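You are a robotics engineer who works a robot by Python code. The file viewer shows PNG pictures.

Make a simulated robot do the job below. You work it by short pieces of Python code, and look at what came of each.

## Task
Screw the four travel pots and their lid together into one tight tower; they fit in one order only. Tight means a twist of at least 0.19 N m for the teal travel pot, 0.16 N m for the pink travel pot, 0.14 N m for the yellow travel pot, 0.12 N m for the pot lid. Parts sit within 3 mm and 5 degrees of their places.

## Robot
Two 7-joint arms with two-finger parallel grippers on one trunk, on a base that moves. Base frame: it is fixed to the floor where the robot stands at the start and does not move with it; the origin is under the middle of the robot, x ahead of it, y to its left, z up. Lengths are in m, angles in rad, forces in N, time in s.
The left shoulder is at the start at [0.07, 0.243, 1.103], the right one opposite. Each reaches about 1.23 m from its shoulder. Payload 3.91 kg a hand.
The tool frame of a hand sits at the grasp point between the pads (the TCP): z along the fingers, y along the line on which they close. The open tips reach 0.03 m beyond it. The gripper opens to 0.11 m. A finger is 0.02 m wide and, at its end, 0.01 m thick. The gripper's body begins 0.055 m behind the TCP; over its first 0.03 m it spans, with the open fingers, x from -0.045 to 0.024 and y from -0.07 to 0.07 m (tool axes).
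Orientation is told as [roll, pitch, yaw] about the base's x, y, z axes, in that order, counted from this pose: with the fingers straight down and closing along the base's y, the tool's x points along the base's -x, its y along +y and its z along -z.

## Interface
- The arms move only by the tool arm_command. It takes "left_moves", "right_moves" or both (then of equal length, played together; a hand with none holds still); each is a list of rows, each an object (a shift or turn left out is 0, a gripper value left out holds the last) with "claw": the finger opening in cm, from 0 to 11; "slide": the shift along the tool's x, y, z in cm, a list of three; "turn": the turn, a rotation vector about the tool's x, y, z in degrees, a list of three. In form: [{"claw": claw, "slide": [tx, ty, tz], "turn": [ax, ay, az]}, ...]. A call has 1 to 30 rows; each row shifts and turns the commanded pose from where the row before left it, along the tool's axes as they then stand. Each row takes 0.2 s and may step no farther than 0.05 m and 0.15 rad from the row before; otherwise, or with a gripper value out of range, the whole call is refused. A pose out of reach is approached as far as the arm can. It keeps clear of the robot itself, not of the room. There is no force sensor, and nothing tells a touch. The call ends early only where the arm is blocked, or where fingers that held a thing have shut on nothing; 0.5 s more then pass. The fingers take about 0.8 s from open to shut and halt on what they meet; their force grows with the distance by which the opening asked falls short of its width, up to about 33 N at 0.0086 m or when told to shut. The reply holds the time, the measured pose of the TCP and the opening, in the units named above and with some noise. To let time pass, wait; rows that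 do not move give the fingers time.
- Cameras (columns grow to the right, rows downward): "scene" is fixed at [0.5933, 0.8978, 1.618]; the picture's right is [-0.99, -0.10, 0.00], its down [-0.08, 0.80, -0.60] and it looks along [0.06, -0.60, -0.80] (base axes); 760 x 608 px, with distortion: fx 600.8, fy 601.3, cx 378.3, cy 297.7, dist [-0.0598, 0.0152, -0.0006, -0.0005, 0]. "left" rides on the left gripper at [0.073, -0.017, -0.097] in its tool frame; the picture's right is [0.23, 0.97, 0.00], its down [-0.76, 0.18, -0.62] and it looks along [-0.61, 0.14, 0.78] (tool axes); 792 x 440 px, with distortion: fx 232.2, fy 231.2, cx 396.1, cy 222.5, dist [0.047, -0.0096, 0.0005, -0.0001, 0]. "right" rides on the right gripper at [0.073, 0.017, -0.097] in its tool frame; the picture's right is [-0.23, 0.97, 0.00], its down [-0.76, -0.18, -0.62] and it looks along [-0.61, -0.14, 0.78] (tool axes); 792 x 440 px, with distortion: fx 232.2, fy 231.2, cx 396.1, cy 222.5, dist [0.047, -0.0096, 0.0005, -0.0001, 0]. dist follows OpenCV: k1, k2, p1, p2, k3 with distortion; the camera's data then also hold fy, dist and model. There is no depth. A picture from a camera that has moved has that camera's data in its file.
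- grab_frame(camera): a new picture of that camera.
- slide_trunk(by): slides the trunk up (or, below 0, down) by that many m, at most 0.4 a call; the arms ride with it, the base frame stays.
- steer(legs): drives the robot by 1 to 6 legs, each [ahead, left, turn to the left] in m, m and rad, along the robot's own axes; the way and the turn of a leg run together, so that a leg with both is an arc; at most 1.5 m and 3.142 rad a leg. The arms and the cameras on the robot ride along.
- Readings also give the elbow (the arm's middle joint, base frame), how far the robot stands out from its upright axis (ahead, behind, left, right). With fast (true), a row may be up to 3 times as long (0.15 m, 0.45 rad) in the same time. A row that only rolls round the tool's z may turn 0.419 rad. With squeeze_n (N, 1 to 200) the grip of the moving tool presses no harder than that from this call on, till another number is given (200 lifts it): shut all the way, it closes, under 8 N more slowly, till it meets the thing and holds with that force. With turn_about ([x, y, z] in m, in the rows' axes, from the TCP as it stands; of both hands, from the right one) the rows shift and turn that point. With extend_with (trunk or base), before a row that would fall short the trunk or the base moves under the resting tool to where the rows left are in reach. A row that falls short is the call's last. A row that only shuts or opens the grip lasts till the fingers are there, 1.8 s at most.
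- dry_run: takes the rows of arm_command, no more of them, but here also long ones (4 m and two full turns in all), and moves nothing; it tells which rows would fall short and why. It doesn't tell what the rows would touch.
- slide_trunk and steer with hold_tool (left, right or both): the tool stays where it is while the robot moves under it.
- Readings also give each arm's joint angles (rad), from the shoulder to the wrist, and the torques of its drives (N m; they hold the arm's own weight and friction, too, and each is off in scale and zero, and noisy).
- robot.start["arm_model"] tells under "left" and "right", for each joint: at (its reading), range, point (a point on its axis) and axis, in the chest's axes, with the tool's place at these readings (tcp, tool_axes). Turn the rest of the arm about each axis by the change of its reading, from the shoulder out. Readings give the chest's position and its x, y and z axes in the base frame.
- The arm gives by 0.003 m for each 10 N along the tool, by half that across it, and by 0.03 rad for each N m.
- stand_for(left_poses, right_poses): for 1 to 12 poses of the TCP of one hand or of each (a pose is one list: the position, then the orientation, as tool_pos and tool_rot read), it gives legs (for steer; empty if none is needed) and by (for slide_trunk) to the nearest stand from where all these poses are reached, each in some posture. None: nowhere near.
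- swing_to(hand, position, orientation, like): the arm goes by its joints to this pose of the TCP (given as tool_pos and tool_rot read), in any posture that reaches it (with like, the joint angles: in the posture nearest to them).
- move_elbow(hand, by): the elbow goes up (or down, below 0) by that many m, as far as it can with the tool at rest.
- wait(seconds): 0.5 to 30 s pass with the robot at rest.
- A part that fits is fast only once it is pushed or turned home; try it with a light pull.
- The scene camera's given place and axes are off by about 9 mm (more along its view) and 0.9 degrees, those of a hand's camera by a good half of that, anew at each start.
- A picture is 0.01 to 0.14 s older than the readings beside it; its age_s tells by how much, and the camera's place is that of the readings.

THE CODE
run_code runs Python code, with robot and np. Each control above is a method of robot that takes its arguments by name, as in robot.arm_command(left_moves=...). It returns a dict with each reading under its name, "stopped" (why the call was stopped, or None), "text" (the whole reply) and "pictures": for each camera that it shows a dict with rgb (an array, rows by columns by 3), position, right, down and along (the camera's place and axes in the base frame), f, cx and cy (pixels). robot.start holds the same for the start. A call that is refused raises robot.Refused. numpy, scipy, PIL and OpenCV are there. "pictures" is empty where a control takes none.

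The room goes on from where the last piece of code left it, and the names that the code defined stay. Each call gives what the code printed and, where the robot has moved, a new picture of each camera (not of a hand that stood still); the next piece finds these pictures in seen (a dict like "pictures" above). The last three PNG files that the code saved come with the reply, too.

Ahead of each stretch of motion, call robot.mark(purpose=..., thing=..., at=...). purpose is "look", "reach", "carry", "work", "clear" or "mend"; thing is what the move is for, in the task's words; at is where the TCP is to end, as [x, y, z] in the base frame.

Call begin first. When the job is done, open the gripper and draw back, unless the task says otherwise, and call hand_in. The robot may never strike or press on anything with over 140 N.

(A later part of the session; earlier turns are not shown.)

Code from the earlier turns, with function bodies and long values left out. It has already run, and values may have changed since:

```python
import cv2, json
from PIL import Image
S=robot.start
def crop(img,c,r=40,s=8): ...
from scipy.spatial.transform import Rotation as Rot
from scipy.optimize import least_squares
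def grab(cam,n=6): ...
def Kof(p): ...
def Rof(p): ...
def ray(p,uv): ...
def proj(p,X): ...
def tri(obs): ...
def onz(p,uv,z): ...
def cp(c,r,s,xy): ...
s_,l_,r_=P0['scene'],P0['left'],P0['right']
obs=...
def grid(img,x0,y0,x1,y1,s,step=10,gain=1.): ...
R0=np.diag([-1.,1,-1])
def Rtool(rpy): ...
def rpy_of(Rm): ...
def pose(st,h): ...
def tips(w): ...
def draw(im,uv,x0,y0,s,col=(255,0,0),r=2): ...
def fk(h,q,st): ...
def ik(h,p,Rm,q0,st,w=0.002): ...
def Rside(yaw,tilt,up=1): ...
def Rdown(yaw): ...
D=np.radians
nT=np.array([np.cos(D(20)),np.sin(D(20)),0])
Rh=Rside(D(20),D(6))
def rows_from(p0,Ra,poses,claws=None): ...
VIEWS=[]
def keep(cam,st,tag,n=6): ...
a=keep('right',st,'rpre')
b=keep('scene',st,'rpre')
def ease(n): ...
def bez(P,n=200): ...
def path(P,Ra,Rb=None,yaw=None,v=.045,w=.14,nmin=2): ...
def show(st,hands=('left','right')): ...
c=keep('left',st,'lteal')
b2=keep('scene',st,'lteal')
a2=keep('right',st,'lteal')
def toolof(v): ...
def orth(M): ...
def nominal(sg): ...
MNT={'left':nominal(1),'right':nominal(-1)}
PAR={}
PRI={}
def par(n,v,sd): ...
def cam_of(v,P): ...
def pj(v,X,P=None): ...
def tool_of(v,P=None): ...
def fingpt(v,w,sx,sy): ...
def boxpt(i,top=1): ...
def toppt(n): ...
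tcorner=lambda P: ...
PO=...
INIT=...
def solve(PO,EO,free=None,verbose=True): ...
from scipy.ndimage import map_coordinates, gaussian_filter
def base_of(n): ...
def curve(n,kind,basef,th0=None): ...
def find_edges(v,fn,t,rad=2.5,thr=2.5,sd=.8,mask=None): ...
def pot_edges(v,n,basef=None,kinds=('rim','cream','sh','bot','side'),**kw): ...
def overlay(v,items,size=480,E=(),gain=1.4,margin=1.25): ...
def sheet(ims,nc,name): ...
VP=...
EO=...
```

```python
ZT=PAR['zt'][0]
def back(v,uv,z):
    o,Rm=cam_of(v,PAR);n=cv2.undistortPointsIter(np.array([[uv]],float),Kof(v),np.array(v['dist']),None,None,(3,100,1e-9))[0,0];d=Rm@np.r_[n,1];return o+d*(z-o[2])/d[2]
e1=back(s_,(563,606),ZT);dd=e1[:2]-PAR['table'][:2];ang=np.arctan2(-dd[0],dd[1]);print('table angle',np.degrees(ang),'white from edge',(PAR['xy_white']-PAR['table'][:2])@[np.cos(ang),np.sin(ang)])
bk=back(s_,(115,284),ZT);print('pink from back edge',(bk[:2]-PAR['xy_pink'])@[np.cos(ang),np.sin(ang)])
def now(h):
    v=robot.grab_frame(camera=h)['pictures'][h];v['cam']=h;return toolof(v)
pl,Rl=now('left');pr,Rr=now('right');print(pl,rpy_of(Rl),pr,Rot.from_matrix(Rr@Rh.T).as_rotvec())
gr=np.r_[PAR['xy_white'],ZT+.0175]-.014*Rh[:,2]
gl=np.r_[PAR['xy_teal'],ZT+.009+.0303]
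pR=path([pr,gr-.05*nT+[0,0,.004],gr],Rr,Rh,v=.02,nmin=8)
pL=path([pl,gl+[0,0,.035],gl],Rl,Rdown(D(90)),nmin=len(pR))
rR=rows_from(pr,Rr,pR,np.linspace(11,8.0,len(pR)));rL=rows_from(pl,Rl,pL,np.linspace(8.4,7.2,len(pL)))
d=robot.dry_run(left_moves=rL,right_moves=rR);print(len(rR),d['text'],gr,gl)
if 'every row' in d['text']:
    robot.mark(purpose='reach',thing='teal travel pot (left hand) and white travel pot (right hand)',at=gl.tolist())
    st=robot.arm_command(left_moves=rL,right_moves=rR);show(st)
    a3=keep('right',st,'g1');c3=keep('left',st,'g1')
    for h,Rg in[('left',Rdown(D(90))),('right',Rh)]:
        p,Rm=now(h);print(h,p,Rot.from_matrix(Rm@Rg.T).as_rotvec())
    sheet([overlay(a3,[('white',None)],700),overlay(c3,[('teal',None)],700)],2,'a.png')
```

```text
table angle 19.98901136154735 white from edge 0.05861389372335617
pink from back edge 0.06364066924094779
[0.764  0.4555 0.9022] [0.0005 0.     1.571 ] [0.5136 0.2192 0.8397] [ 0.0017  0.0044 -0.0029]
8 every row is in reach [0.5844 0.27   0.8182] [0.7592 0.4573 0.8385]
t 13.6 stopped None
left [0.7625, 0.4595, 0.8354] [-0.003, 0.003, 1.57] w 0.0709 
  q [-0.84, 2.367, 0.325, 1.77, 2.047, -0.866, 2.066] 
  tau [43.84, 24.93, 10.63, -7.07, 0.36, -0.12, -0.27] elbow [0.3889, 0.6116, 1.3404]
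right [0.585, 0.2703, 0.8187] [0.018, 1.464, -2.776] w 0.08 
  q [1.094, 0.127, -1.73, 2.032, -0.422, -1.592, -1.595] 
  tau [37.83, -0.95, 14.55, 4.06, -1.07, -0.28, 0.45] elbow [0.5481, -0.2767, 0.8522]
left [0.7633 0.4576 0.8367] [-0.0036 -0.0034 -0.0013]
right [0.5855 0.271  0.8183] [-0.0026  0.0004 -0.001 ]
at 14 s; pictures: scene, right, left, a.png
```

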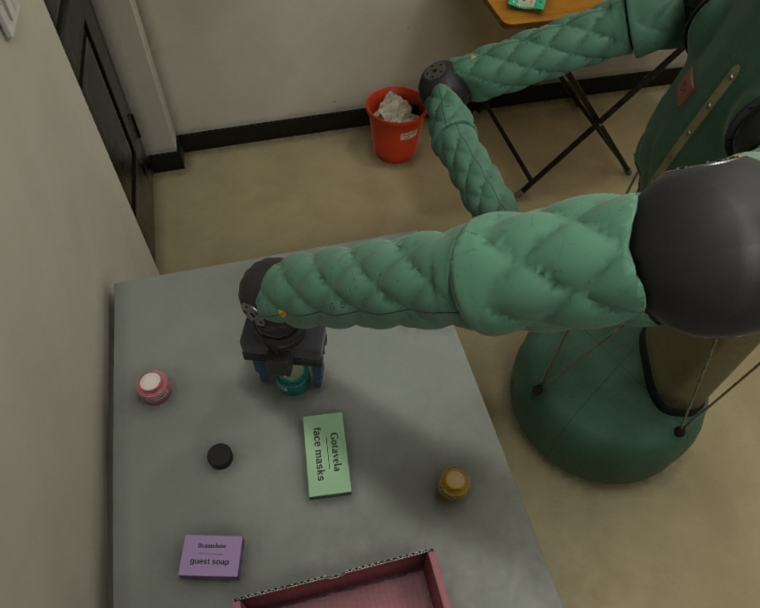

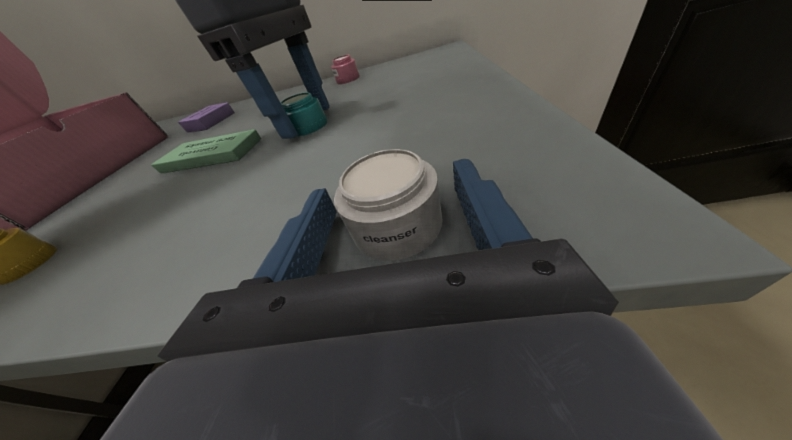

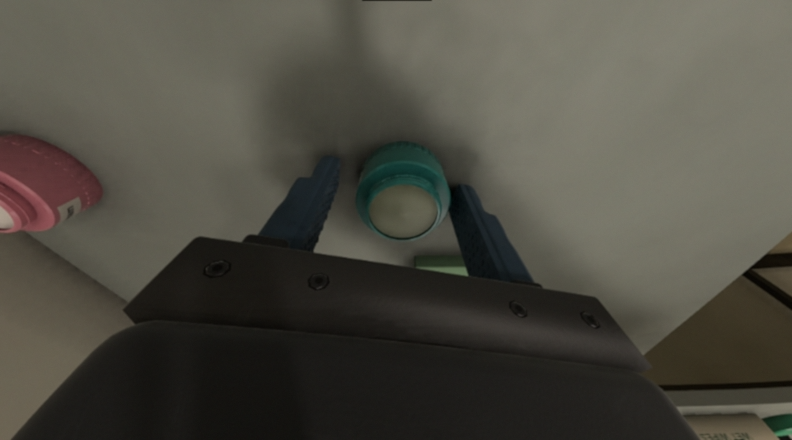

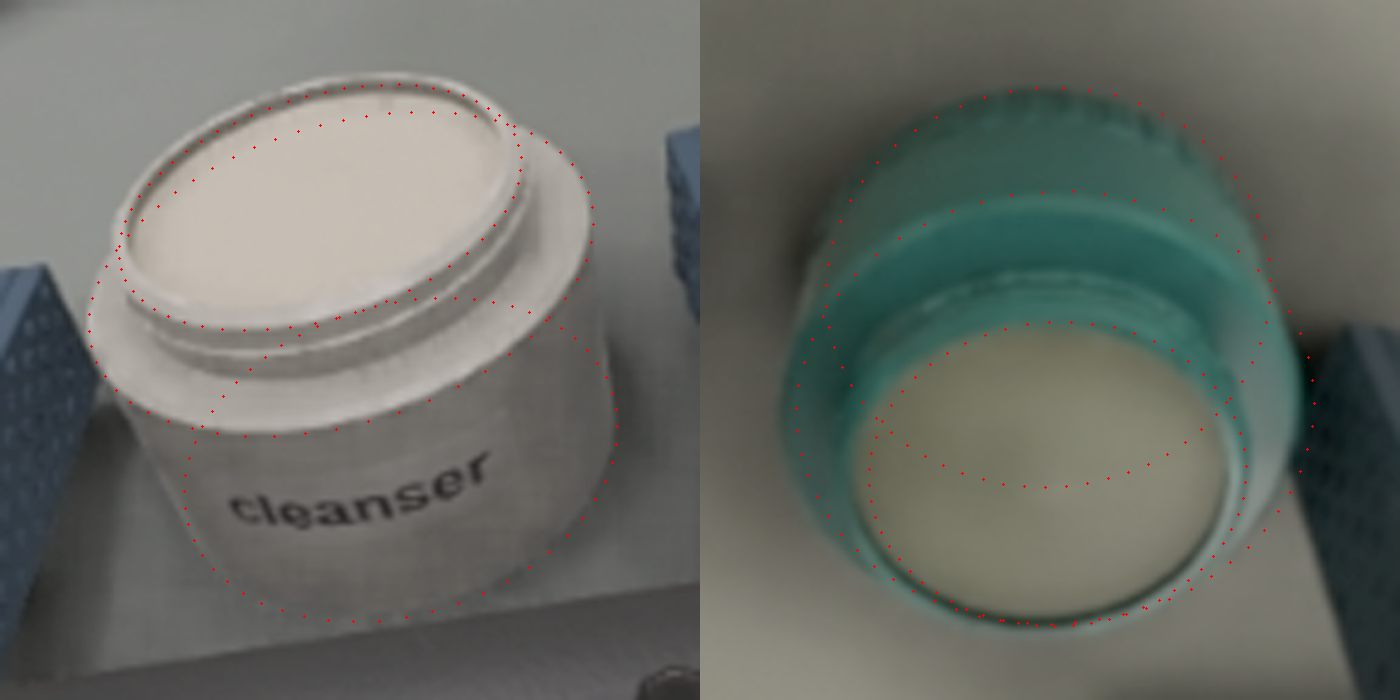

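```python
for h,Rg in[('left',Rdown(D(90))),('right',Rh)]:
    p,Rm=now(h);print(h,p,Rot.from_matrix(Rm@Rg.T).as_rotvec())
for i in range(2):
    st=robot.wait(seconds=.5);show(st)
    for h,Rg in[('left',Rdown(D(90))),('right',Rh)]:
        p,Rm=now(h);print(h,p,Rot.from_matrix(Rm@Rg.T).as_rotvec())
a3=keep('right',st,'g1b');c3=keep('left',st,'g1b')
sheet([overlay(a3,[('white',None)],700),overlay(c3,[('teal',None)],700)],2,'a.png')
```

```text
left [0.7633 0.4576 0.8367] [-0.0036 -0.0034 -0.0013]
right [0.5855 0.271  0.8183] [-0.0026  0.0004 -0.001 ]
t 14.2 stopped None
left [0.7625, 0.4595, 0.8352] [-0.003, 0.003, 1.57] w 0.0709 
  q [-0.84, 2.367, 0.326, 1.77, 2.047, -0.866, 2.066] 
  tau [45.21, 24.83, 11.0, -7.08, 0.3, -0.18, -0.3] elbow [0.3889, 0.6116, 1.3404]
right [0.585, 0.2703, 0.8186] [0.019, 1.463, -2.777] w 0.08 
  q [1.094, 0.127, -1.73, 2.032, -0.421, -1.592, -1.595] 
  tau [37.2, -1.25, 13.75, 3.44, -1.28, -0.31, 0.45] elbow [0.5481, -0.2767, 0.8522]
left [0.7633 0.4577 0.8366] [-0.0036 -0.003  -0.0012]
right [0.5855 0.2709 0.8182] [-0.0028  0.0006 -0.0011]
t 14.7 stopped None
left [0.7625, 0.4595, 0.8352] [-0.003, 0.003, 1.57] w 0.0709 
  q [-0.84, 2.367, 0.326, 1.77, 2.047, -0.866, 2.066] 
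  tau [45.19, 25.66, 10.46, -7.8, 0.3, -0.16, -0.23] elbow [0.3889, 0.6116, 1.3404]
right [0.585, 0.2702, 0.8186] [0.019, 1.463, -2.775] w 0.08 
  q [1.094, 0.127, -1.73, 2.032, -0.422, -1.592, -1.595] 
  tau [38.73, -1.87, 15.32, 3.87, -1.23, -0.18, 0.27] elbow [0.5481, -0.2767, 0.8522]
left [0.7633 0.4576 0.8366] [-0.0036 -0.0031 -0.0013]
right [0.5855 0.2709 0.8182] [-0.0029  0.0006 -0.0012]
at 15 s; pictures: scene, a.png
```

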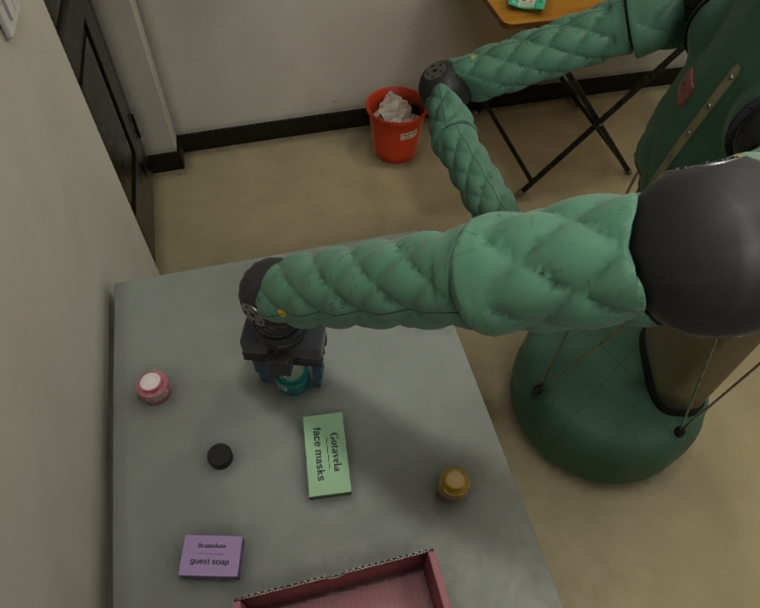

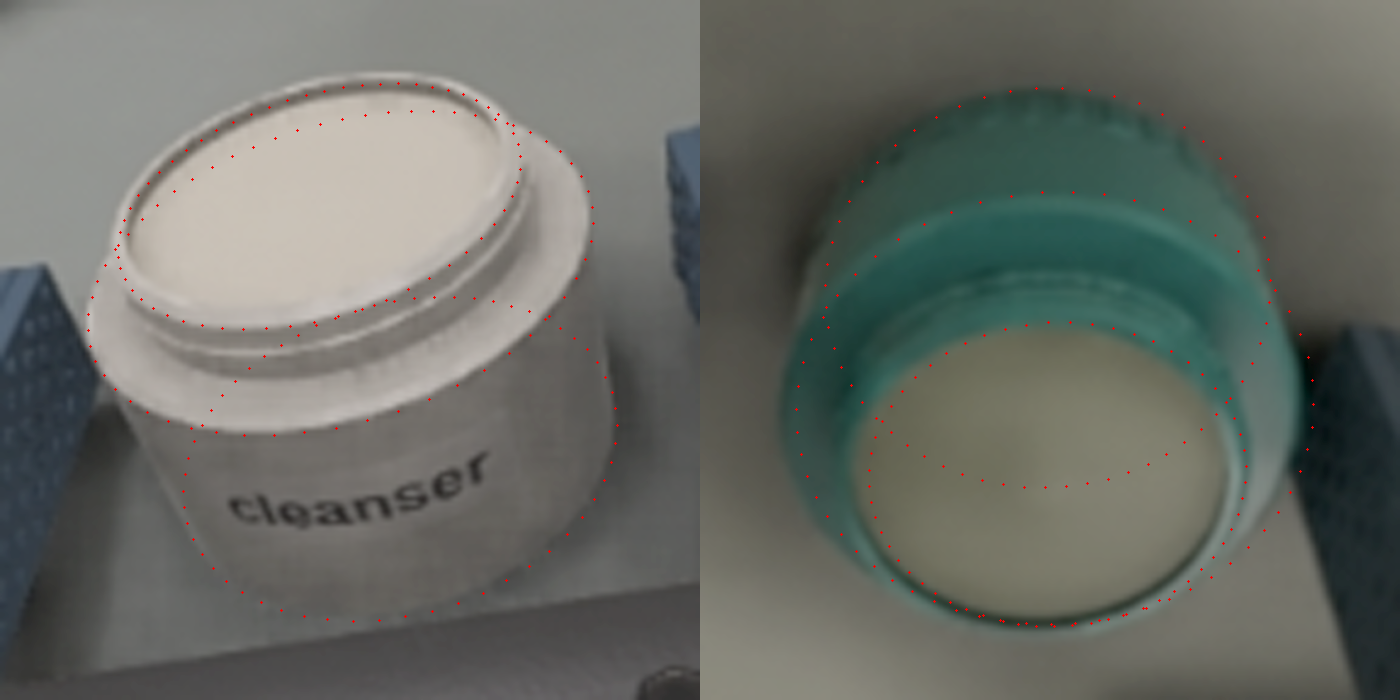

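```python
par('wall',.0015,.001)
def curve(n,kind,basef,th0=None):
    def f(P,t):
        o,Q=basef(P);Rr,hb,ri,ht=P['sh_'+n]
        if kind=='side': L=np.c_[Rr*np.cos(th0)+0*t,Rr*np.sin(th0)+0*t,hb*t]
        else:
            r,h={'rim':(ri+(P['wall'][0] if n=='white' else 0),ht),'orim':(ri+P['wall'][0],ht),'cream':(ri,ht-P['dc'][0]),'sh':(Rr-.0003,hb-.0003),'bot':(Rr-.0003,.0003)}[kind]
            L=np.c_[r*np.cos(t),r*np.sin(t),h+0*t]
        return o+L@Q.T
    return f
def vpar(v):
    k='d_%s_%s'%(v['cam'],v['tag']);old=PAR.get(k);par(k,[0]*6,[.0011]*3+[.0025]*3)
    if old is not None: PAR[k]=old
    return k
for v in [l_,r_,a,c,a3,c3]: vpar(v)
par('sh_white',(.029,.0315,.021,.040),.002)
PAR['d_left_g1b'][0]=-.0015
VP+=[(a3,'white'),(a3,'pink'),(c3,'teal')]
PO+=[(a3,tcorner,(791,270),2.)]
def box_edges(v,idx=(0,1,2,3),**kw):
    E=[]
    for i in idx:
        f=(lambda i:lambda P,t:boxpt(i)(P)*(1-t[:,None])+boxpt((i+1)%4)(P)*t[:,None])(i)
        E.append(find_edges(v,f,np.linspace(.12,.88,6),**kw))
    return [e for e in E if len(e['t'])]
for it,rad in enumerate([2,1.5]):
    EO=[e for v,n in VP for e in pot_edges(v,n,rad=rad)]+[e for v in (s_,l_,a,a3) for e in box_edges(v,rad=rad)]
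    solve(PO,EO,verbose=it==1)
for v,n in[(c3,'teal'),(a3,'white')]:
    p,Rm=tool_of(v);print(n,'tool',p,'base in tool',Rm.T@(base_of(n)(PAR)[0]-p))
for v in [l_,c,c3,r_,a,a3]: print(v['cam'],v['tag'],tool_of(v)[0],toolof(v)[0],v['st'][v['cam']+'_tool_pos'])
sheet([overlay(a3,[('white',None)],700,EO),overlay(c3,[('teal',None)],700,EO)],2,'a.png')
```

```text
cost 121.89495128600832 1462
m_scene [-0.004  -0.0027  0.0043 -0.0005  0.0142 -0.0081] +- [2.7 2.6 1.9 2.6 2.8 1.5]
m_left [-0.001   0.0018  0.0029 -0.0039  0.      0.0007] +- [0.4 0.5 0.7 2.7 2.5 1.4]
m_right [ 0.004   0.0009 -0.0042 -0.0048  0.0009 -0.004 ] +- [0.3 0.4 0.7 1.6 1.7 1.5]
zt [0.7995] +- [0.7]
fing [0.0096 0.0302 0.0006] +- [0.1 0.4 0.2]
dc [0.0012] +- [0.2]
table [0.5923 0.119  0.3491] +- [ 0.9  0.9 50. ]
box [0.6914 0.5719 0.2423 0.0288 0.0596 0.0132] +- [0.7 0.7 3.5 0.2 0.2 0.2]
xy_white [0.5979 0.2749] +- [0.6 0.6]
sh_white [0.0292 0.0316 0.0213 0.0393] +- [0.1 0.3 0.3 0.3]
xy_teal [0.7599 0.4574] +- [0.6 0.6]
sh_teal [0.0262 0.0268 0.0178 0.0354] +- [0.1 0.3 0.1 0.3]
xy_pink [0.9639 0.5005] +- [0.9 0.8]
sh_pink [0.0231 0.0272 0.0148 0.0358] +- [0.1 0.3 0.1 0.3]
xy_yellow [0.5119 0.5993] +- [0.7 0.8]
sh_yellow [0.0199 0.0269 0.0124 0.0349] +- [0.1 0.3 0.2 0.3]
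xy_lid [0.8398 0.5918] +- [0.8 0.8]
sh_lid [0.0171 0.0143 0.01   0.015 ] +- [0.1 0.4 4.  4. ]
d_left_start [ 0.0001  0.0006 -0.0001  0.0004  0.0009 -0.0002] +- [0.9 0.9 0.9 1.9 2.1 1.7]
d_right_start [-0.0001  0.0001  0.     -0.0006 -0.0006 -0.0003] +- [0.8 0.9 0.8 1.8 1.8 1.8]
d_right_rpre [ 0.0005  0.0001  0.0004 -0.     -0.0014  0.0004] +- [0.6 0.6 0.6 1.5 1.6 1.6]
d_left_lteal [ 0.0005 -0.     -0.0006  0.     -0.0013  0.0012] +- [0.7 0.6 0.7 2.2 2.  1.8]
wall [0.0015] +- [0.5]
d_right_g1b [-0.0003 -0.0006  0.0006 -0.0009  0.0004 -0.0005] +- [0.6 0.6 0.6 1.5 1.6 1.6]
d_left_g1b [-0.0008 -0.0002 -0.0004  0.0006  0.0009  0.0003] +- [0.7 0.6 0.7 2.3 2.3 2.5]
teal tool [0.7624 0.4574 0.8362] base in tool [-0.0001  0.0026  0.0367]
white tool [0.5851 0.2703 0.8187] base in tool [-0.0177 -0.0001  0.0156]
left start [0.4461 0.6102 1.1399] [0.4461 0.6095 1.1401] [0.4447, 0.6101, 1.1368]
left lteal [0.7646 0.4554 0.9016] [0.764  0.4555 0.9022] [0.7645, 0.4548, 0.901]
left g1b [0.7624 0.4574 0.8362] [0.7633 0.4576 0.8366] [0.7625, 0.4595, 0.8352]
right start [0.7395 0.0588 1.1387] [0.7395 0.0588 1.1386] [0.7396, 0.059, 1.1378]
right rpre [0.5142 0.2193 0.8401] [0.5136 0.2192 0.8396] [0.5134, 0.2197, 0.8393]
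right g1b [0.5851 0.2703 0.8187] [0.5855 0.2709 0.8182] [0.585, 0.2702, 0.8186]
at 15 s; pictures: a.png
```

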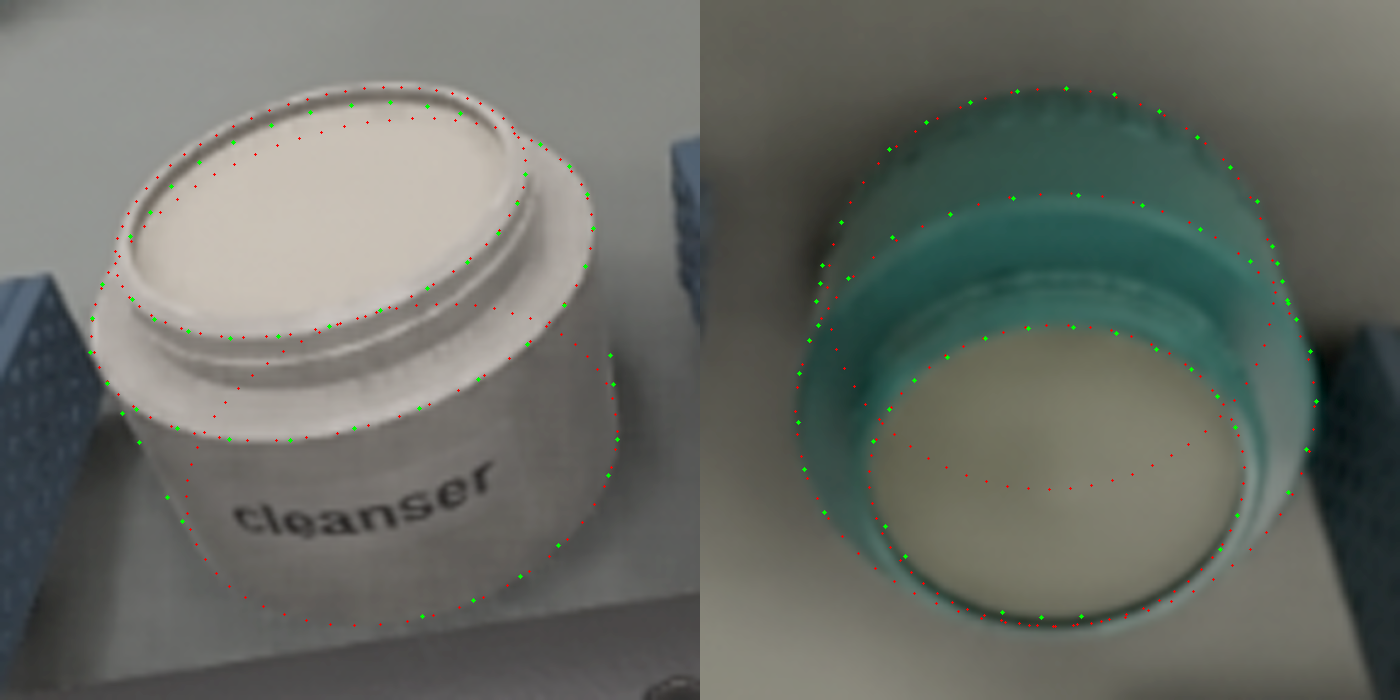

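```python
robot.mark(purpose='reach',thing='white travel pot',at=[.585,.2703,.8187])
st=robot.arm_command(right_moves=[{'claw':0}]);show(st,['right'])
robot.mark(purpose='reach',thing='teal travel pot',at=[.7599,.4574,.838])
st=robot.arm_command(left_moves=[{'slide':[0,.26,-.22],'claw':6.2},{'claw':0}],squeeze_n=12);show(st,['left'])
a4=keep('right',st,'g2');c4=keep('left',st,'g2')
print(now('left')[0],now('right')[0])
sheet([overlay(a4,[('white',None)],700),overlay(c4,[('teal',None)],700)],2,'a.png')
```

```text
t 15.7 stopped None
right [0.5852, 0.2702, 0.8189] [0.047, 1.468, -2.745] w 0.0571 
  q [1.096, 0.127, -1.731, 2.032, -0.426, -1.592, -1.597] 
  tau [36.5, -0.98, 14.23, 3.3, -1.13, -0.3, 0.47] elbow [0.5481, -0.2767, 0.8522]
t 18.0 stopped None
left [0.7581, 0.4581, 0.8376] [-0.003, -0.005, 1.569] w 0.0514 
  q [-0.834, 2.368, 0.321, 1.775, 2.042, -0.869, 2.072] 
  tau [44.22, 25.29, 10.42, -7.3, 0.33, -0.24, -0.35] elbow [0.3865, 0.6134, 1.3442]
[0.7596 0.4564 0.8396] [0.5852 0.2711 0.8189]
at 18 s; pictures: scene, right, left, a.png
```

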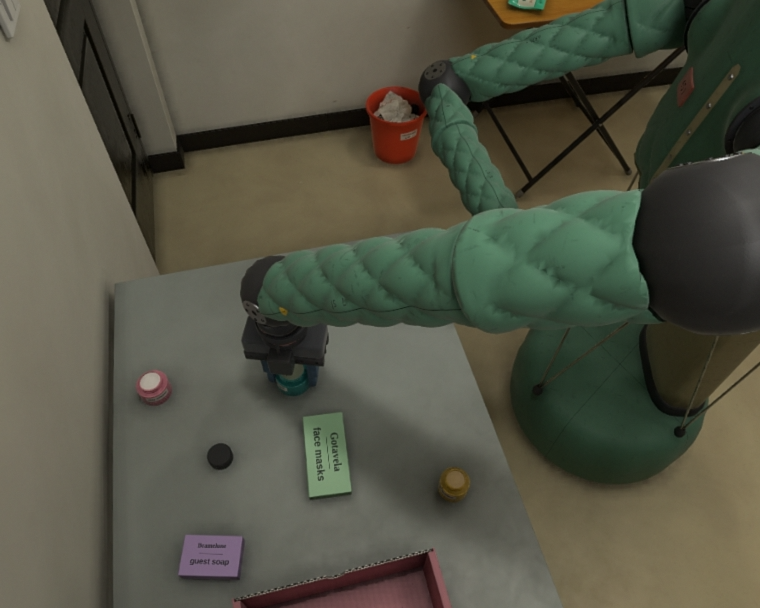

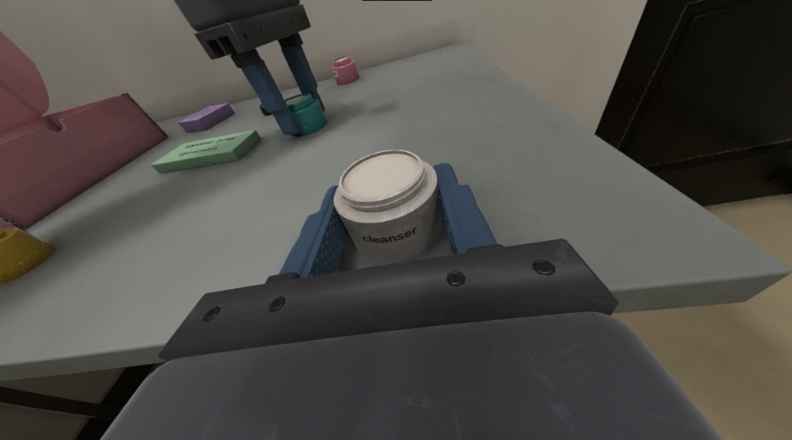

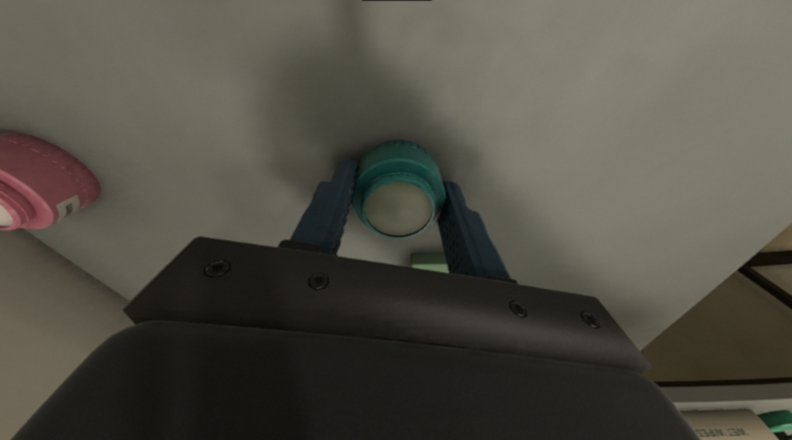

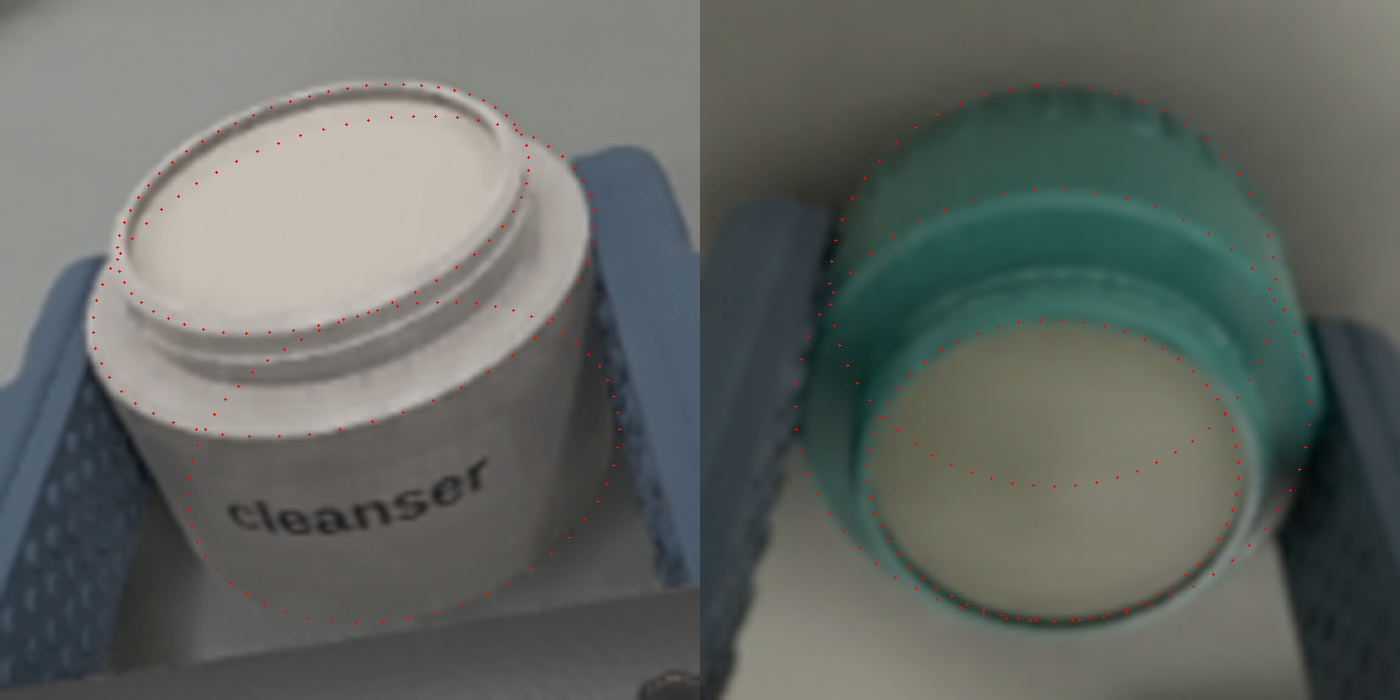

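```python
def held(v,key='held'):
    def f(P):
        p,Rm=tool_of(v,P);hh=P[key];return p+Rm@hh[:3],Rm@cv2.Rodrigues(np.r_[hh[3:5],0.])[0]@R0
    return f
def fit_held(v,n,z0,name=None):
    par('held',[0,0,z0,0,0],[.003,.002,.004,.01,.004])
    for rad in(3,2,1.5):
        E=pot_edges(v,n,held(v),kinds=('rim','cream','sh','bot'),rad=rad);solve([],E,['held'],verbose=False)
    print('held',n,PAR['held']);return E
E=fit_held(c4,'teal',.039)
W=np.r_[PAR['xy_white'],PAR['zt']]
pl,Rl=now('left')
hov=W+[0,0,.0393+.011+PAR['held'][2]]
q,e=ik('left',hov,Rdown(D(105)),np.array(st['left_joint angles']),st);print(q,e)
ps=path([pl,pl+[0,0,.09],hov+[.03,.04,.035],hov],Rl,Rdown(D(105)),yaw=D(15),v=.035)
seat=W+[0,0,.0316+PAR['held'][2]]
rows=rows_from(pl,Rl,ps+[(seat,Rdown(D(105)))]+[(seat,Rdown(D(105-k*30))) for k in range(1,12)])
print(len(ps),robot.dry_run(left_moves=rows)['text'])
```

```text
held teal [ 0.0003  0.0003  0.037  -0.0023 -0.0015]
[-0.6468  2.5656  0.2993  2.2256  1.9793 -0.7023  2.7889] 2.6146815566804636e-05
11 every row is in reach
at 18 s; pictures: scene
```

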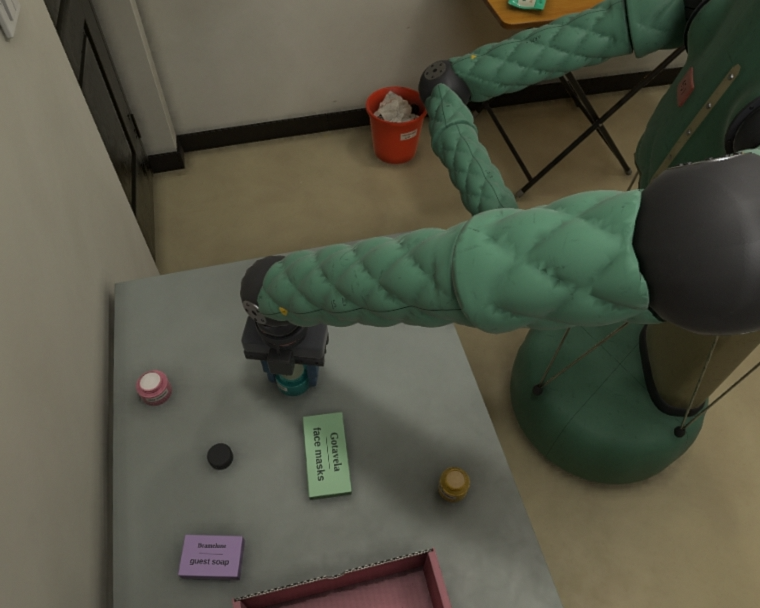

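```python
pa,Ra=tool_of(a)
def backplane(v,uv,p0,nn):
    o,Rm=cam_of(v,PAR);n=cv2.undistortPointsIter(np.array([[uv]],float),Kof(v),np.array(v['dist']),None,None,(3,100,1e-9))[0,0];d=Rm@np.r_[n,1];return o+d*((p0-o)@nn)/(d@nn)
for uv,y in [((513,202.5),.03),((522,193.5),.03),((516.5,208),.004),((526,198),.004),((533,204.5),.004),((524,214),.004)]:
    print(uv,Ra.T@(backplane(b,uv,pa+Ra[:,1]*y,Ra[:,1])-pa))
robot.mark(purpose='carry',thing='teal travel pot',at=hov.tolist())
st=robot.arm_command(left_moves=rows_from(pl,Rl,ps));show(st)
a5=keep('right',st,'h1');c5=keep('left',st,'h1')
print(hov,now('left')[0],rpy_of(now('left')[1]))
sheet([overlay(a5,[('white',None),('teal',held(c5))],750),overlay(c5,[('white',None),('teal',held(c5))],750)],2,'a.png')
```

```text
(513, 202.5) [ 0.0766  0.03   -0.1   ]
(522, 193.5) [ 0.0928  0.03   -0.1139]
(516.5, 208) [ 0.0914  0.004  -0.0942]
(526, 198) [ 0.1092  0.004  -0.1083]
(533, 204.5) [ 0.09    0.004  -0.1224]
(524, 214) [ 0.0724  0.004  -0.1091]
t 21.2 stopped None
left [0.5984, 0.2751, 0.8845] [0.002, 0.001, 1.831] w 0.0514 
  q [-0.716, 2.407, 0.447, 2.243, 1.834, -0.873, 2.89] 
  tau [37.83, 21.69, 10.26, -4.57, 0.35, -0.18, -0.31] elbow [0.3661, 0.5926, 1.3936]
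right [0.5851, 0.2707, 0.8192] [0.054, 1.464, -2.739] w 0.0571 
  q [1.094, 0.126, -1.731, 2.028, -0.422, -1.59, -1.597] 
  tau [38.8, -2.35, 16.08, 3.87, -1.4, -0.33, 0.5] elbow [0.5506, -0.2735, 0.849]
[0.5979 0.2749 0.8868] [0.6003 0.2749 0.886 ] [ 0.0019 -0.      1.8305]
at 21 s; pictures: scene, left, a.png
```

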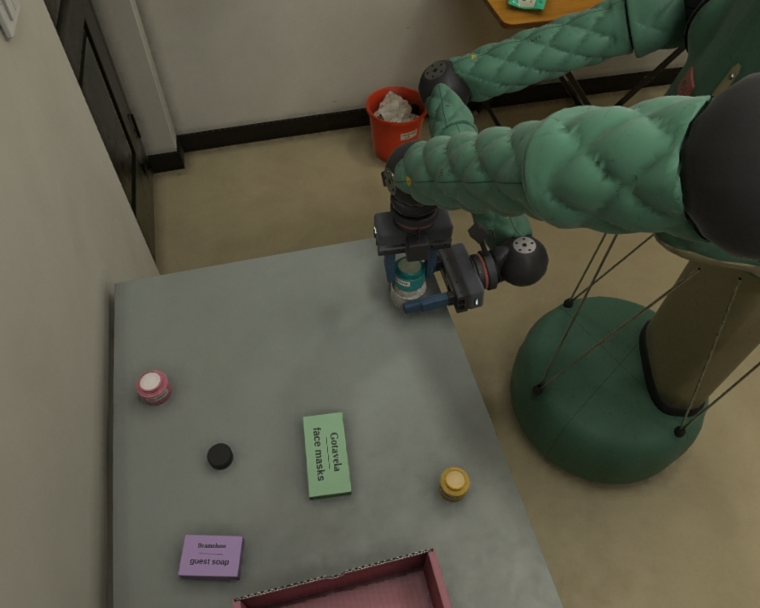

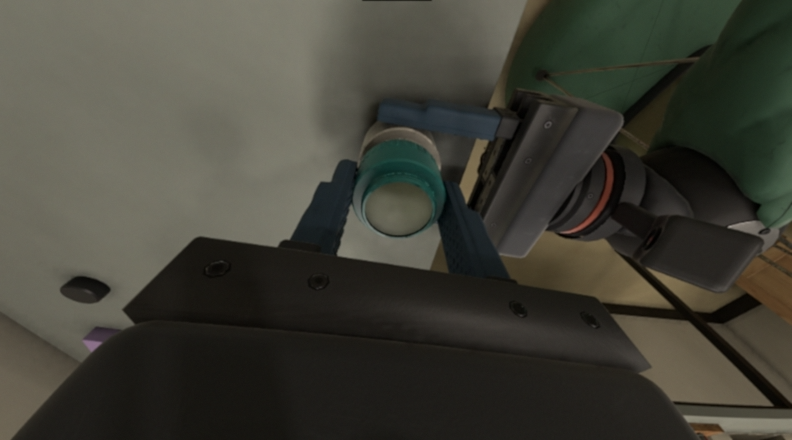

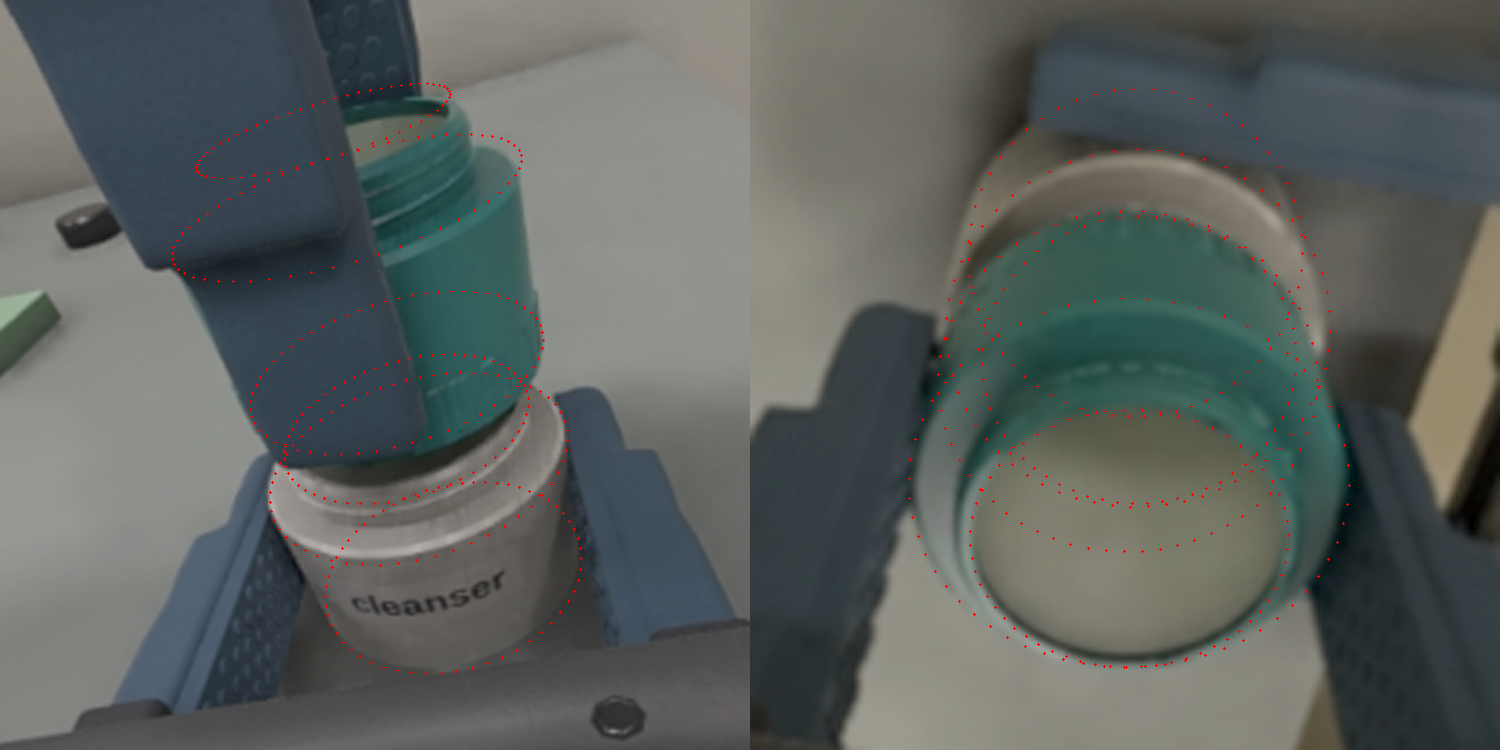

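```python
def occluded(v,X,hands,pots,m=.0015):
    o=cam_of(v,PAR)[0];d=o-X;Ln=np.linalg.norm(d,axis=1,keepdims=True);d=d/Ln
    s=np.arange(0.0,.25,.001);Q=X[:,None]+d[:,None]*s[None,:,None];valid=s[None]<Ln-.005;occ=np.zeros(Q.shape[:2],bool)
    for hv,w in hands:
        p,Rm=tool_of(hv);L=(Q-p)@Rm;ax,ay,z=abs(L[...,0]),abs(L[...,1]),L[...,2]
        occ|=(ax<.01+m)&(ay>w/2-m)&(ay<w/2+.0095+m)&(z<.0303+m)&(z>-.06)
        occ|=(ax<.011+m)&(ay>w/2-m)&(ay<w/2+.015+m)&(z<.006+m)&(z>-.06)
        occ|=(ax<.026)&(ay<.074)&(z<-.054)&(z>-.13)
        occ|=(L[...,0]>-.047)&(L[...,0]<0)&(ay<.022)&(z<-.054)&(z>-.13)
    for n,bf in pots:
        p,Rm=(bf or base_of(n))(PAR);L=(Q-p)@Rm;r=np.hypot(L[...,0],L[...,1]);Rr,hb,ri,ht=PAR['sh_'+n]
        occ|=(r<Rr+.0008)&(L[...,2]>-.0008)&(L[...,2]<hb+.0008)&(s[None]>.002)
        if n!='lid': occ|=(r<ri+.003)&(L[...,2]>0)&(L[...,2]<ht+.0008)&(s[None]>.002)
    return (occ&valid).any(1)
def vis_edges(v,items,hands,which=None,kinds=('rim','cream','sh','bot','side'),**kw):
    out=[]
    for n,bf in items:
        if which and n not in which: continue
        for e in pot_edges(v,n,bf,kinds=kinds,**kw):
            ok=~occluded(v,e['fn'](PAR,e['t']),hands,[i for i in items if i[0]!=n])
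            if ok.any(): out.append(dict(e,t=e['t'][ok],uv=e['uv'][ok],n=e['n'][ok]))
    return out
b5=keep('scene',st,'h1')
for v in(a5,c5,a4,c4): vpar(v)
PAR['held'][2]=.038;PAR['d_left_h1'][:3]=[-.001,0,-.001]
EO0=EO
for it,rad in enumerate([3,2,1.5]):
    items=[('white',None),('teal',held(c5))];hands=[(c5,.0514),(a5,.0571)]
    E5=[e for v in(a5,c5,b5) for e in vis_edges(v,items,hands,rad=rad if v is not b5 else 1.5)]+pot_edges(a5,'lid',rad=1.5)+pot_edges(c5,'lid',rad=rad)+box_edges(a5,rad=1.5)
    E4=vis_edges(c4,[('teal',None)],[(c4,.0514)],rad=rad)
    solve(PO,EO0+E5+E4,verbose=it==2)
print('teal base',held(c5)(PAR)[0],held(c5)(PAR)[1][:,2],'white',base_of('white')(PAR)[0],'tool',tool_of(c5)[0],rpy_of(tool_of(c5)[1]))
sheet([overlay(v,items,520,E5) for v in(a5,c5,b5)],3,'a.png')
```

```text
cost 167.1092366431006 1834
m_scene [-0.0032 -0.0025  0.0053 -0.0002  0.0131 -0.0077] +- [2.5 2.5 1.8 2.6 2.6 1.4]
m_left [-0.001   0.0018  0.0033 -0.0029  0.0003  0.0006] +- [0.3 0.4 0.7 2.2 2.  1.3]
m_right [ 0.004   0.0008 -0.004  -0.0046  0.0007 -0.0042] +- [0.3 0.3 0.6 1.4 1.5 1.4]
zt [0.7998] +- [0.6]
fing [0.0096 0.0304 0.0005] +- [0.1 0.4 0.2]
dc [0.0013] +- [0.2]
table [0.5928 0.1194 0.3491] +- [ 0.8  0.8 50. ]
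box [0.6915 0.5717 0.2423 0.0288 0.0596 0.0133] +- [0.6 0.6 3.4 0.2 0.2 0.2]
xy_white [0.5981 0.2751] +- [0.5 0.5]
sh_white [0.029  0.0317 0.0213 0.0394] +- [0.1 0.3 0.3 0.3]
xy_teal [0.7599 0.4573] +- [0.5 0.5]
sh_teal [0.0262 0.0271 0.0179 0.0357] +- [0.1 0.2 0.1 0.2]
xy_pink [0.9637 0.5003] +- [0.8 0.7]
sh_pink [0.0231 0.0272 0.0148 0.0358] +- [0.1 0.2 0.1 0.2]
xy_yellow [0.5122 0.5991] +- [0.6 0.7]
sh_yellow [0.0199 0.0269 0.0125 0.0349] +- [0.1 0.3 0.2 0.3]
xy_lid [0.8397 0.5916] +- [0.7 0.7]
sh_lid [0.017  0.0145 0.01   0.015 ] +- [0.1 0.2 4.  4. ]
d_left_start [ 0.0004  0.0005  0.0001  0.0002 -0.     -0.0004] +- [0.9 0.9 0.9 1.8 1.9 1.5]
d_right_start [-0.0001  0.0004  0.0002 -0.0002 -0.0006 -0.0005] +- [0.7 0.9 0.8 1.7 1.7 1.7]
d_right_rpre [ 0.0008  0.0004  0.0009 -0.0004 -0.0013  0.0002] +- [0.6 0.5 0.6 1.3 1.4 1.4]
d_left_lteal [ 0.0006 -0.0002 -0.      0.0002 -0.0011  0.0011] +- [0.6 0.6 0.6 2.1 1.9 1.7]
wall [0.0014] +- [0.5]
d_right_g1b [-0.     -0.0002  0.001  -0.001   0.0006 -0.0008] +- [0.5 0.5 0.5 1.4 1.5 1.4]
d_left_g1b [-0.0007 -0.0005  0.0004  0.0008  0.001   0.0003] +- [0.6 0.6 0.6 2.3 2.3 2.5]
held [-0.0002  0.0002  0.0381 -0.0092 -0.0004] +- [0.3 0.2 0.7 5.6 3.3]
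d_right_h1 [-0.0007 -0.0007 -0.      0.0003 -0.0008  0.0009] +- [0.6 0.5 0.6 1.5 1.7 1.5]
d_left_h1 [-0.0007 -0.0002 -0.0012 -0.0004  0.0002  0.0011] +- [0.6 0.5 0.6 1.9 2.1 1.5]
d_right_g2 [ 0. -0. -0.  0.  0.  0.] +- [1.1 1.1 1.1 2.5 2.5 2.5]
d_left_g2 [ 0.0005  0.0007 -0.0013 -0.0011 -0.0004 -0.0002] +- [0.6 0.6 0.6 2.3 2.4 2.5]
teal base [0.5992 0.2748 0.8467] [0.0111 0.0028 0.9999] white [0.5981 0.2751 0.7998] tool [0.5995 0.2746 0.8848] [0.0023 0.0002 1.8315]
at 21 s; pictures: a.png
```

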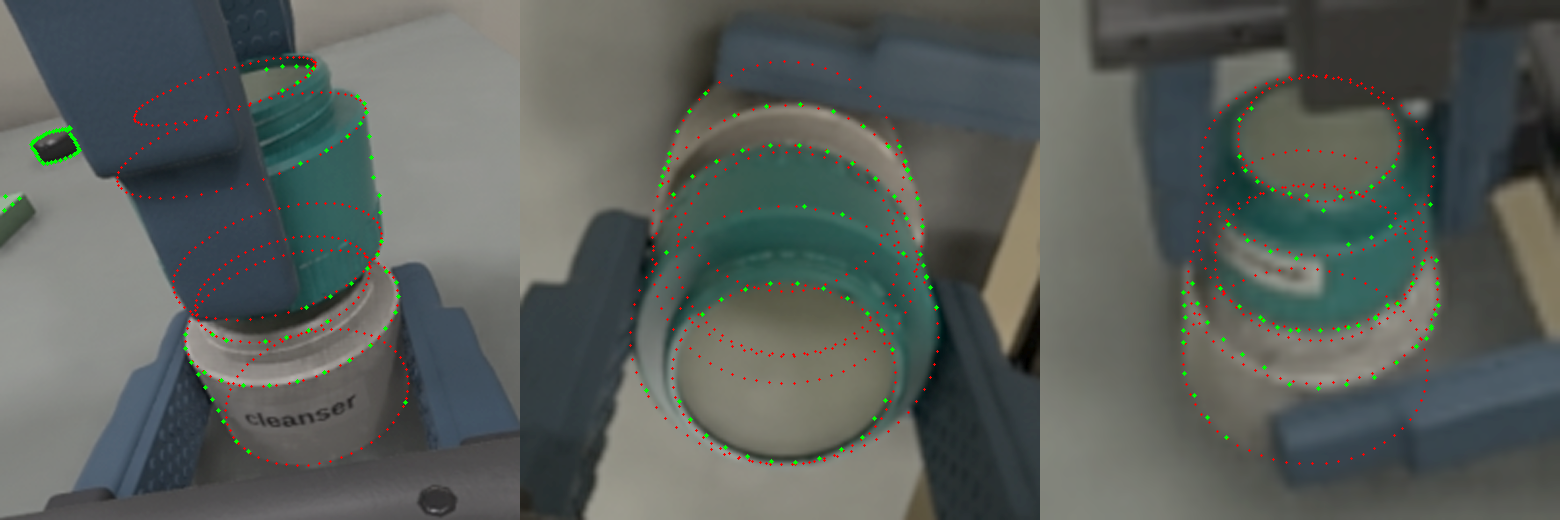

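```python
def shift_rows(h,dv,n,claw=None,front=True):
    p,Rm=now(h);dv=np.array(dv,float);e=ease(n);exy=np.minimum(1,np.arange(1,n+1)/max(1,n//3)) if front else e
    return rows_from(p,Rm,[(p+dv*[x,x,z],Rm) for x,z in zip(exy,e)],None if claw is None else [claw]*n)
robot.mark(purpose='carry',thing='teal travel pot',at=[.5984,.2749,.8723])
st=robot.arm_command(left_moves=shift_rows('left',[-.0011,.0003,-.0125],5));show(st)
CNT=[0]
def look(st,n,below,name='a.png',fit_h=True,size=520,scene=True):
    CNT[0]+=1;tag='k%d'%CNT[0]
    va,vc,vb=keep('right',st,tag,4),keep('left',st,tag,4),keep('scene',st,tag,4)
    ka,kc=vpar(va),vpar(vc);h0=PAR['held'].copy();par('held',h0,[.0007,.0003,.0015,.008,.003])
    pc=np.array(st['left_tool_pos']);PAR[kc][:3]=.5*(pc-toolof(vc)[0])
    items=below+[(n,held(vc))];hands=[(vc,st['left_grip_width']),(va,st['right_grip_width'])]
    for rad in(3,2,1.5):
        E=[e for v in((va,vc,vb) if scene else (va,vc)) for e in vis_edges(v,items,hands,rad=rad if v is not vb else 1.5)]+box_edges(va,rad=1.5)
        solve([],E,[ka,kc]+(['held'] if fit_h else []),verbose=False)
    o,Q=held(vc)(PAR)
    print(n,'base',o,'axis',Q[:,2],'off',o[:2]-PAR['xy_white'],'held',PAR['held'],'\n tool',tool_of(vc)[0],'cam-read',toolof(vc)[0],rpy_of(toolof(vc)[1]),'right',tool_of(va)[0])
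    sheet([overlay(v,items,size,E) for v in(va,vc,vb)],3,name)
    return va,vc,vb
EOall=EO0+E4
va,vc,vb=look(st,'teal',[('white',None)])
```

```text
t 22.4 stopped None
left [0.596, 0.2764, 0.8757] [0.002, 0.001, 1.831] w 0.0514 
  q [-0.73, 2.41, 0.438, 2.243, 1.813, -0.857, 2.902] 
  tau [34.07, 21.0, 7.2, -4.36, 0.21, -0.36, -0.29] elbow [0.3709, 0.5945, 1.3909]
right [0.5851, 0.2716, 0.8195] [0.063, 1.466, -2.732] w 0.0571 
  q [1.094, 0.124, -1.731, 2.028, -0.424, -1.59, -1.597] 
  tau [39.43, -1.02, 16.56, 4.05, -1.8, -0.37, 0.41] elbow [0.5452, -0.2729, 0.8532]
teal base [0.5977 0.2752 0.8368] axis [0.013  0.0059 0.9999] off [-0.0004  0.0002] held [ 0.0001  0.0003  0.0377 -0.0122 -0.0002] 
 tool [0.5981 0.2755 0.8744] cam-read [0.598  0.2757 0.8747] [0.0011 0.0013 1.8316] right [0.5858 0.2706 0.8191]
at 22 s; pictures: scene, left, a.png
```

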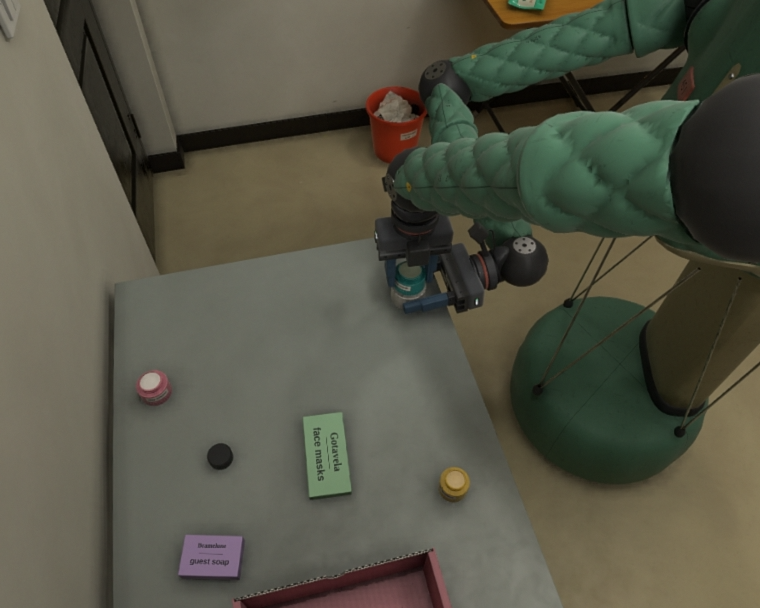

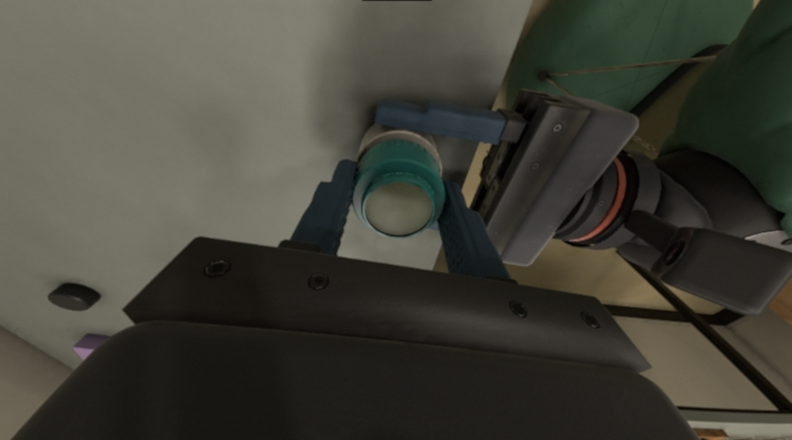

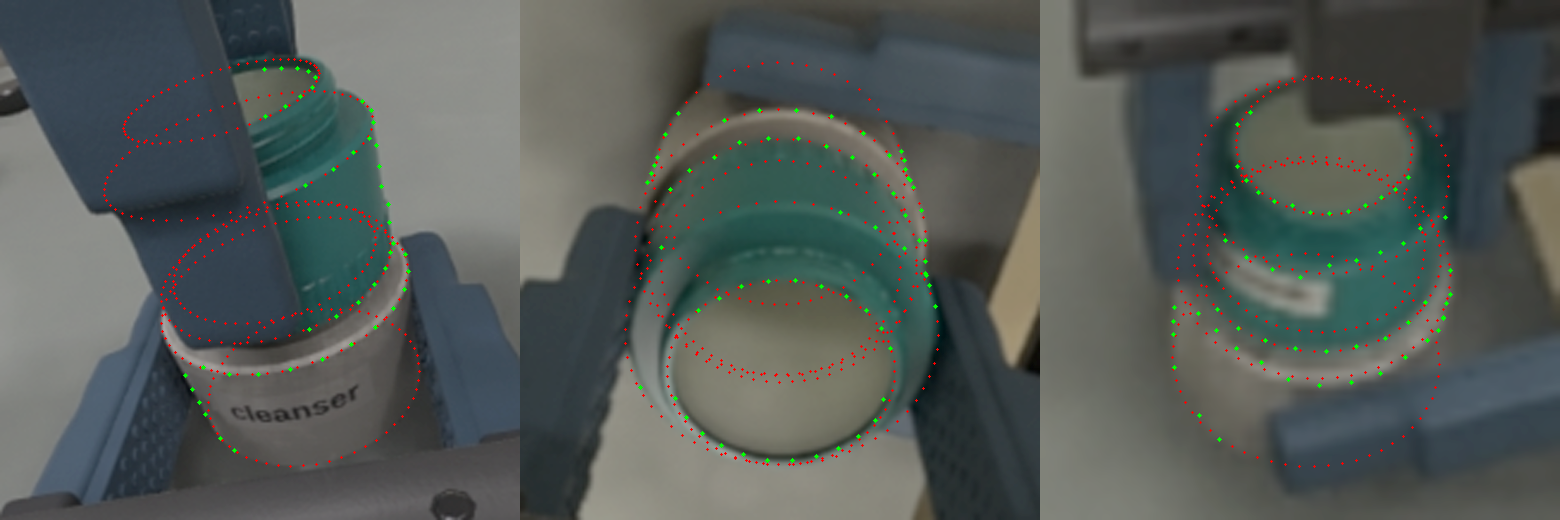

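```python
def screw_rows(deg,dz,step=8.5):
    n=int(np.ceil(abs(deg)/step));return [{'turn':[0,0,deg/n],'slide':[0,0,100*dz/n]} for i in range(n)]
rows=screw_rows(178,.0015)
print(robot.dry_run(left_moves=rows)['text'])
robot.mark(purpose='work',thing='teal travel pot',at=[.598,.275,.871])
st=robot.arm_command(left_moves=rows);show(st)
va,vc,vb=look(st,'teal',[('white',None)])
```

```text
every row is in reach
t 27.2 stopped None
left [0.5966, 0.2763, 0.8731] [0.003, -0.009, -1.274] w 0.0514 
  q [-0.862, 2.255, 0.635, 2.246, 1.703, -1.037, -0.155] 
  tau [36.04, 20.9, 8.75, -2.56, 0.11, -0.78, -0.33] elbow [0.3616, 0.6484, 1.315]
right [0.5852, 0.2718, 0.8194] [0.045, 1.468, -2.75] w 0.0571 
  q [1.094, 0.126, -1.731, 2.028, -0.426, -1.59, -1.595] 
  tau [38.86, -1.18, 16.57, 4.77, -1.37, -0.49, 0.5] elbow [0.5487, -0.2754, 0.8497]
teal base [0.5983 0.275  0.8357] axis [-0.0093  0.0063  0.9999] off [ 0.0001 -0.0001] held [ 0.0001  0.      0.0365 -0.0042 -0.0001] 
 tool [0.5981 0.2752 0.8722] cam-read [0.5984 0.2746 0.873 ] [ 0.003  -0.0087 -1.2756] right [0.5854 0.2703 0.8197]
at 27 s; pictures: scene, left, a.png
```

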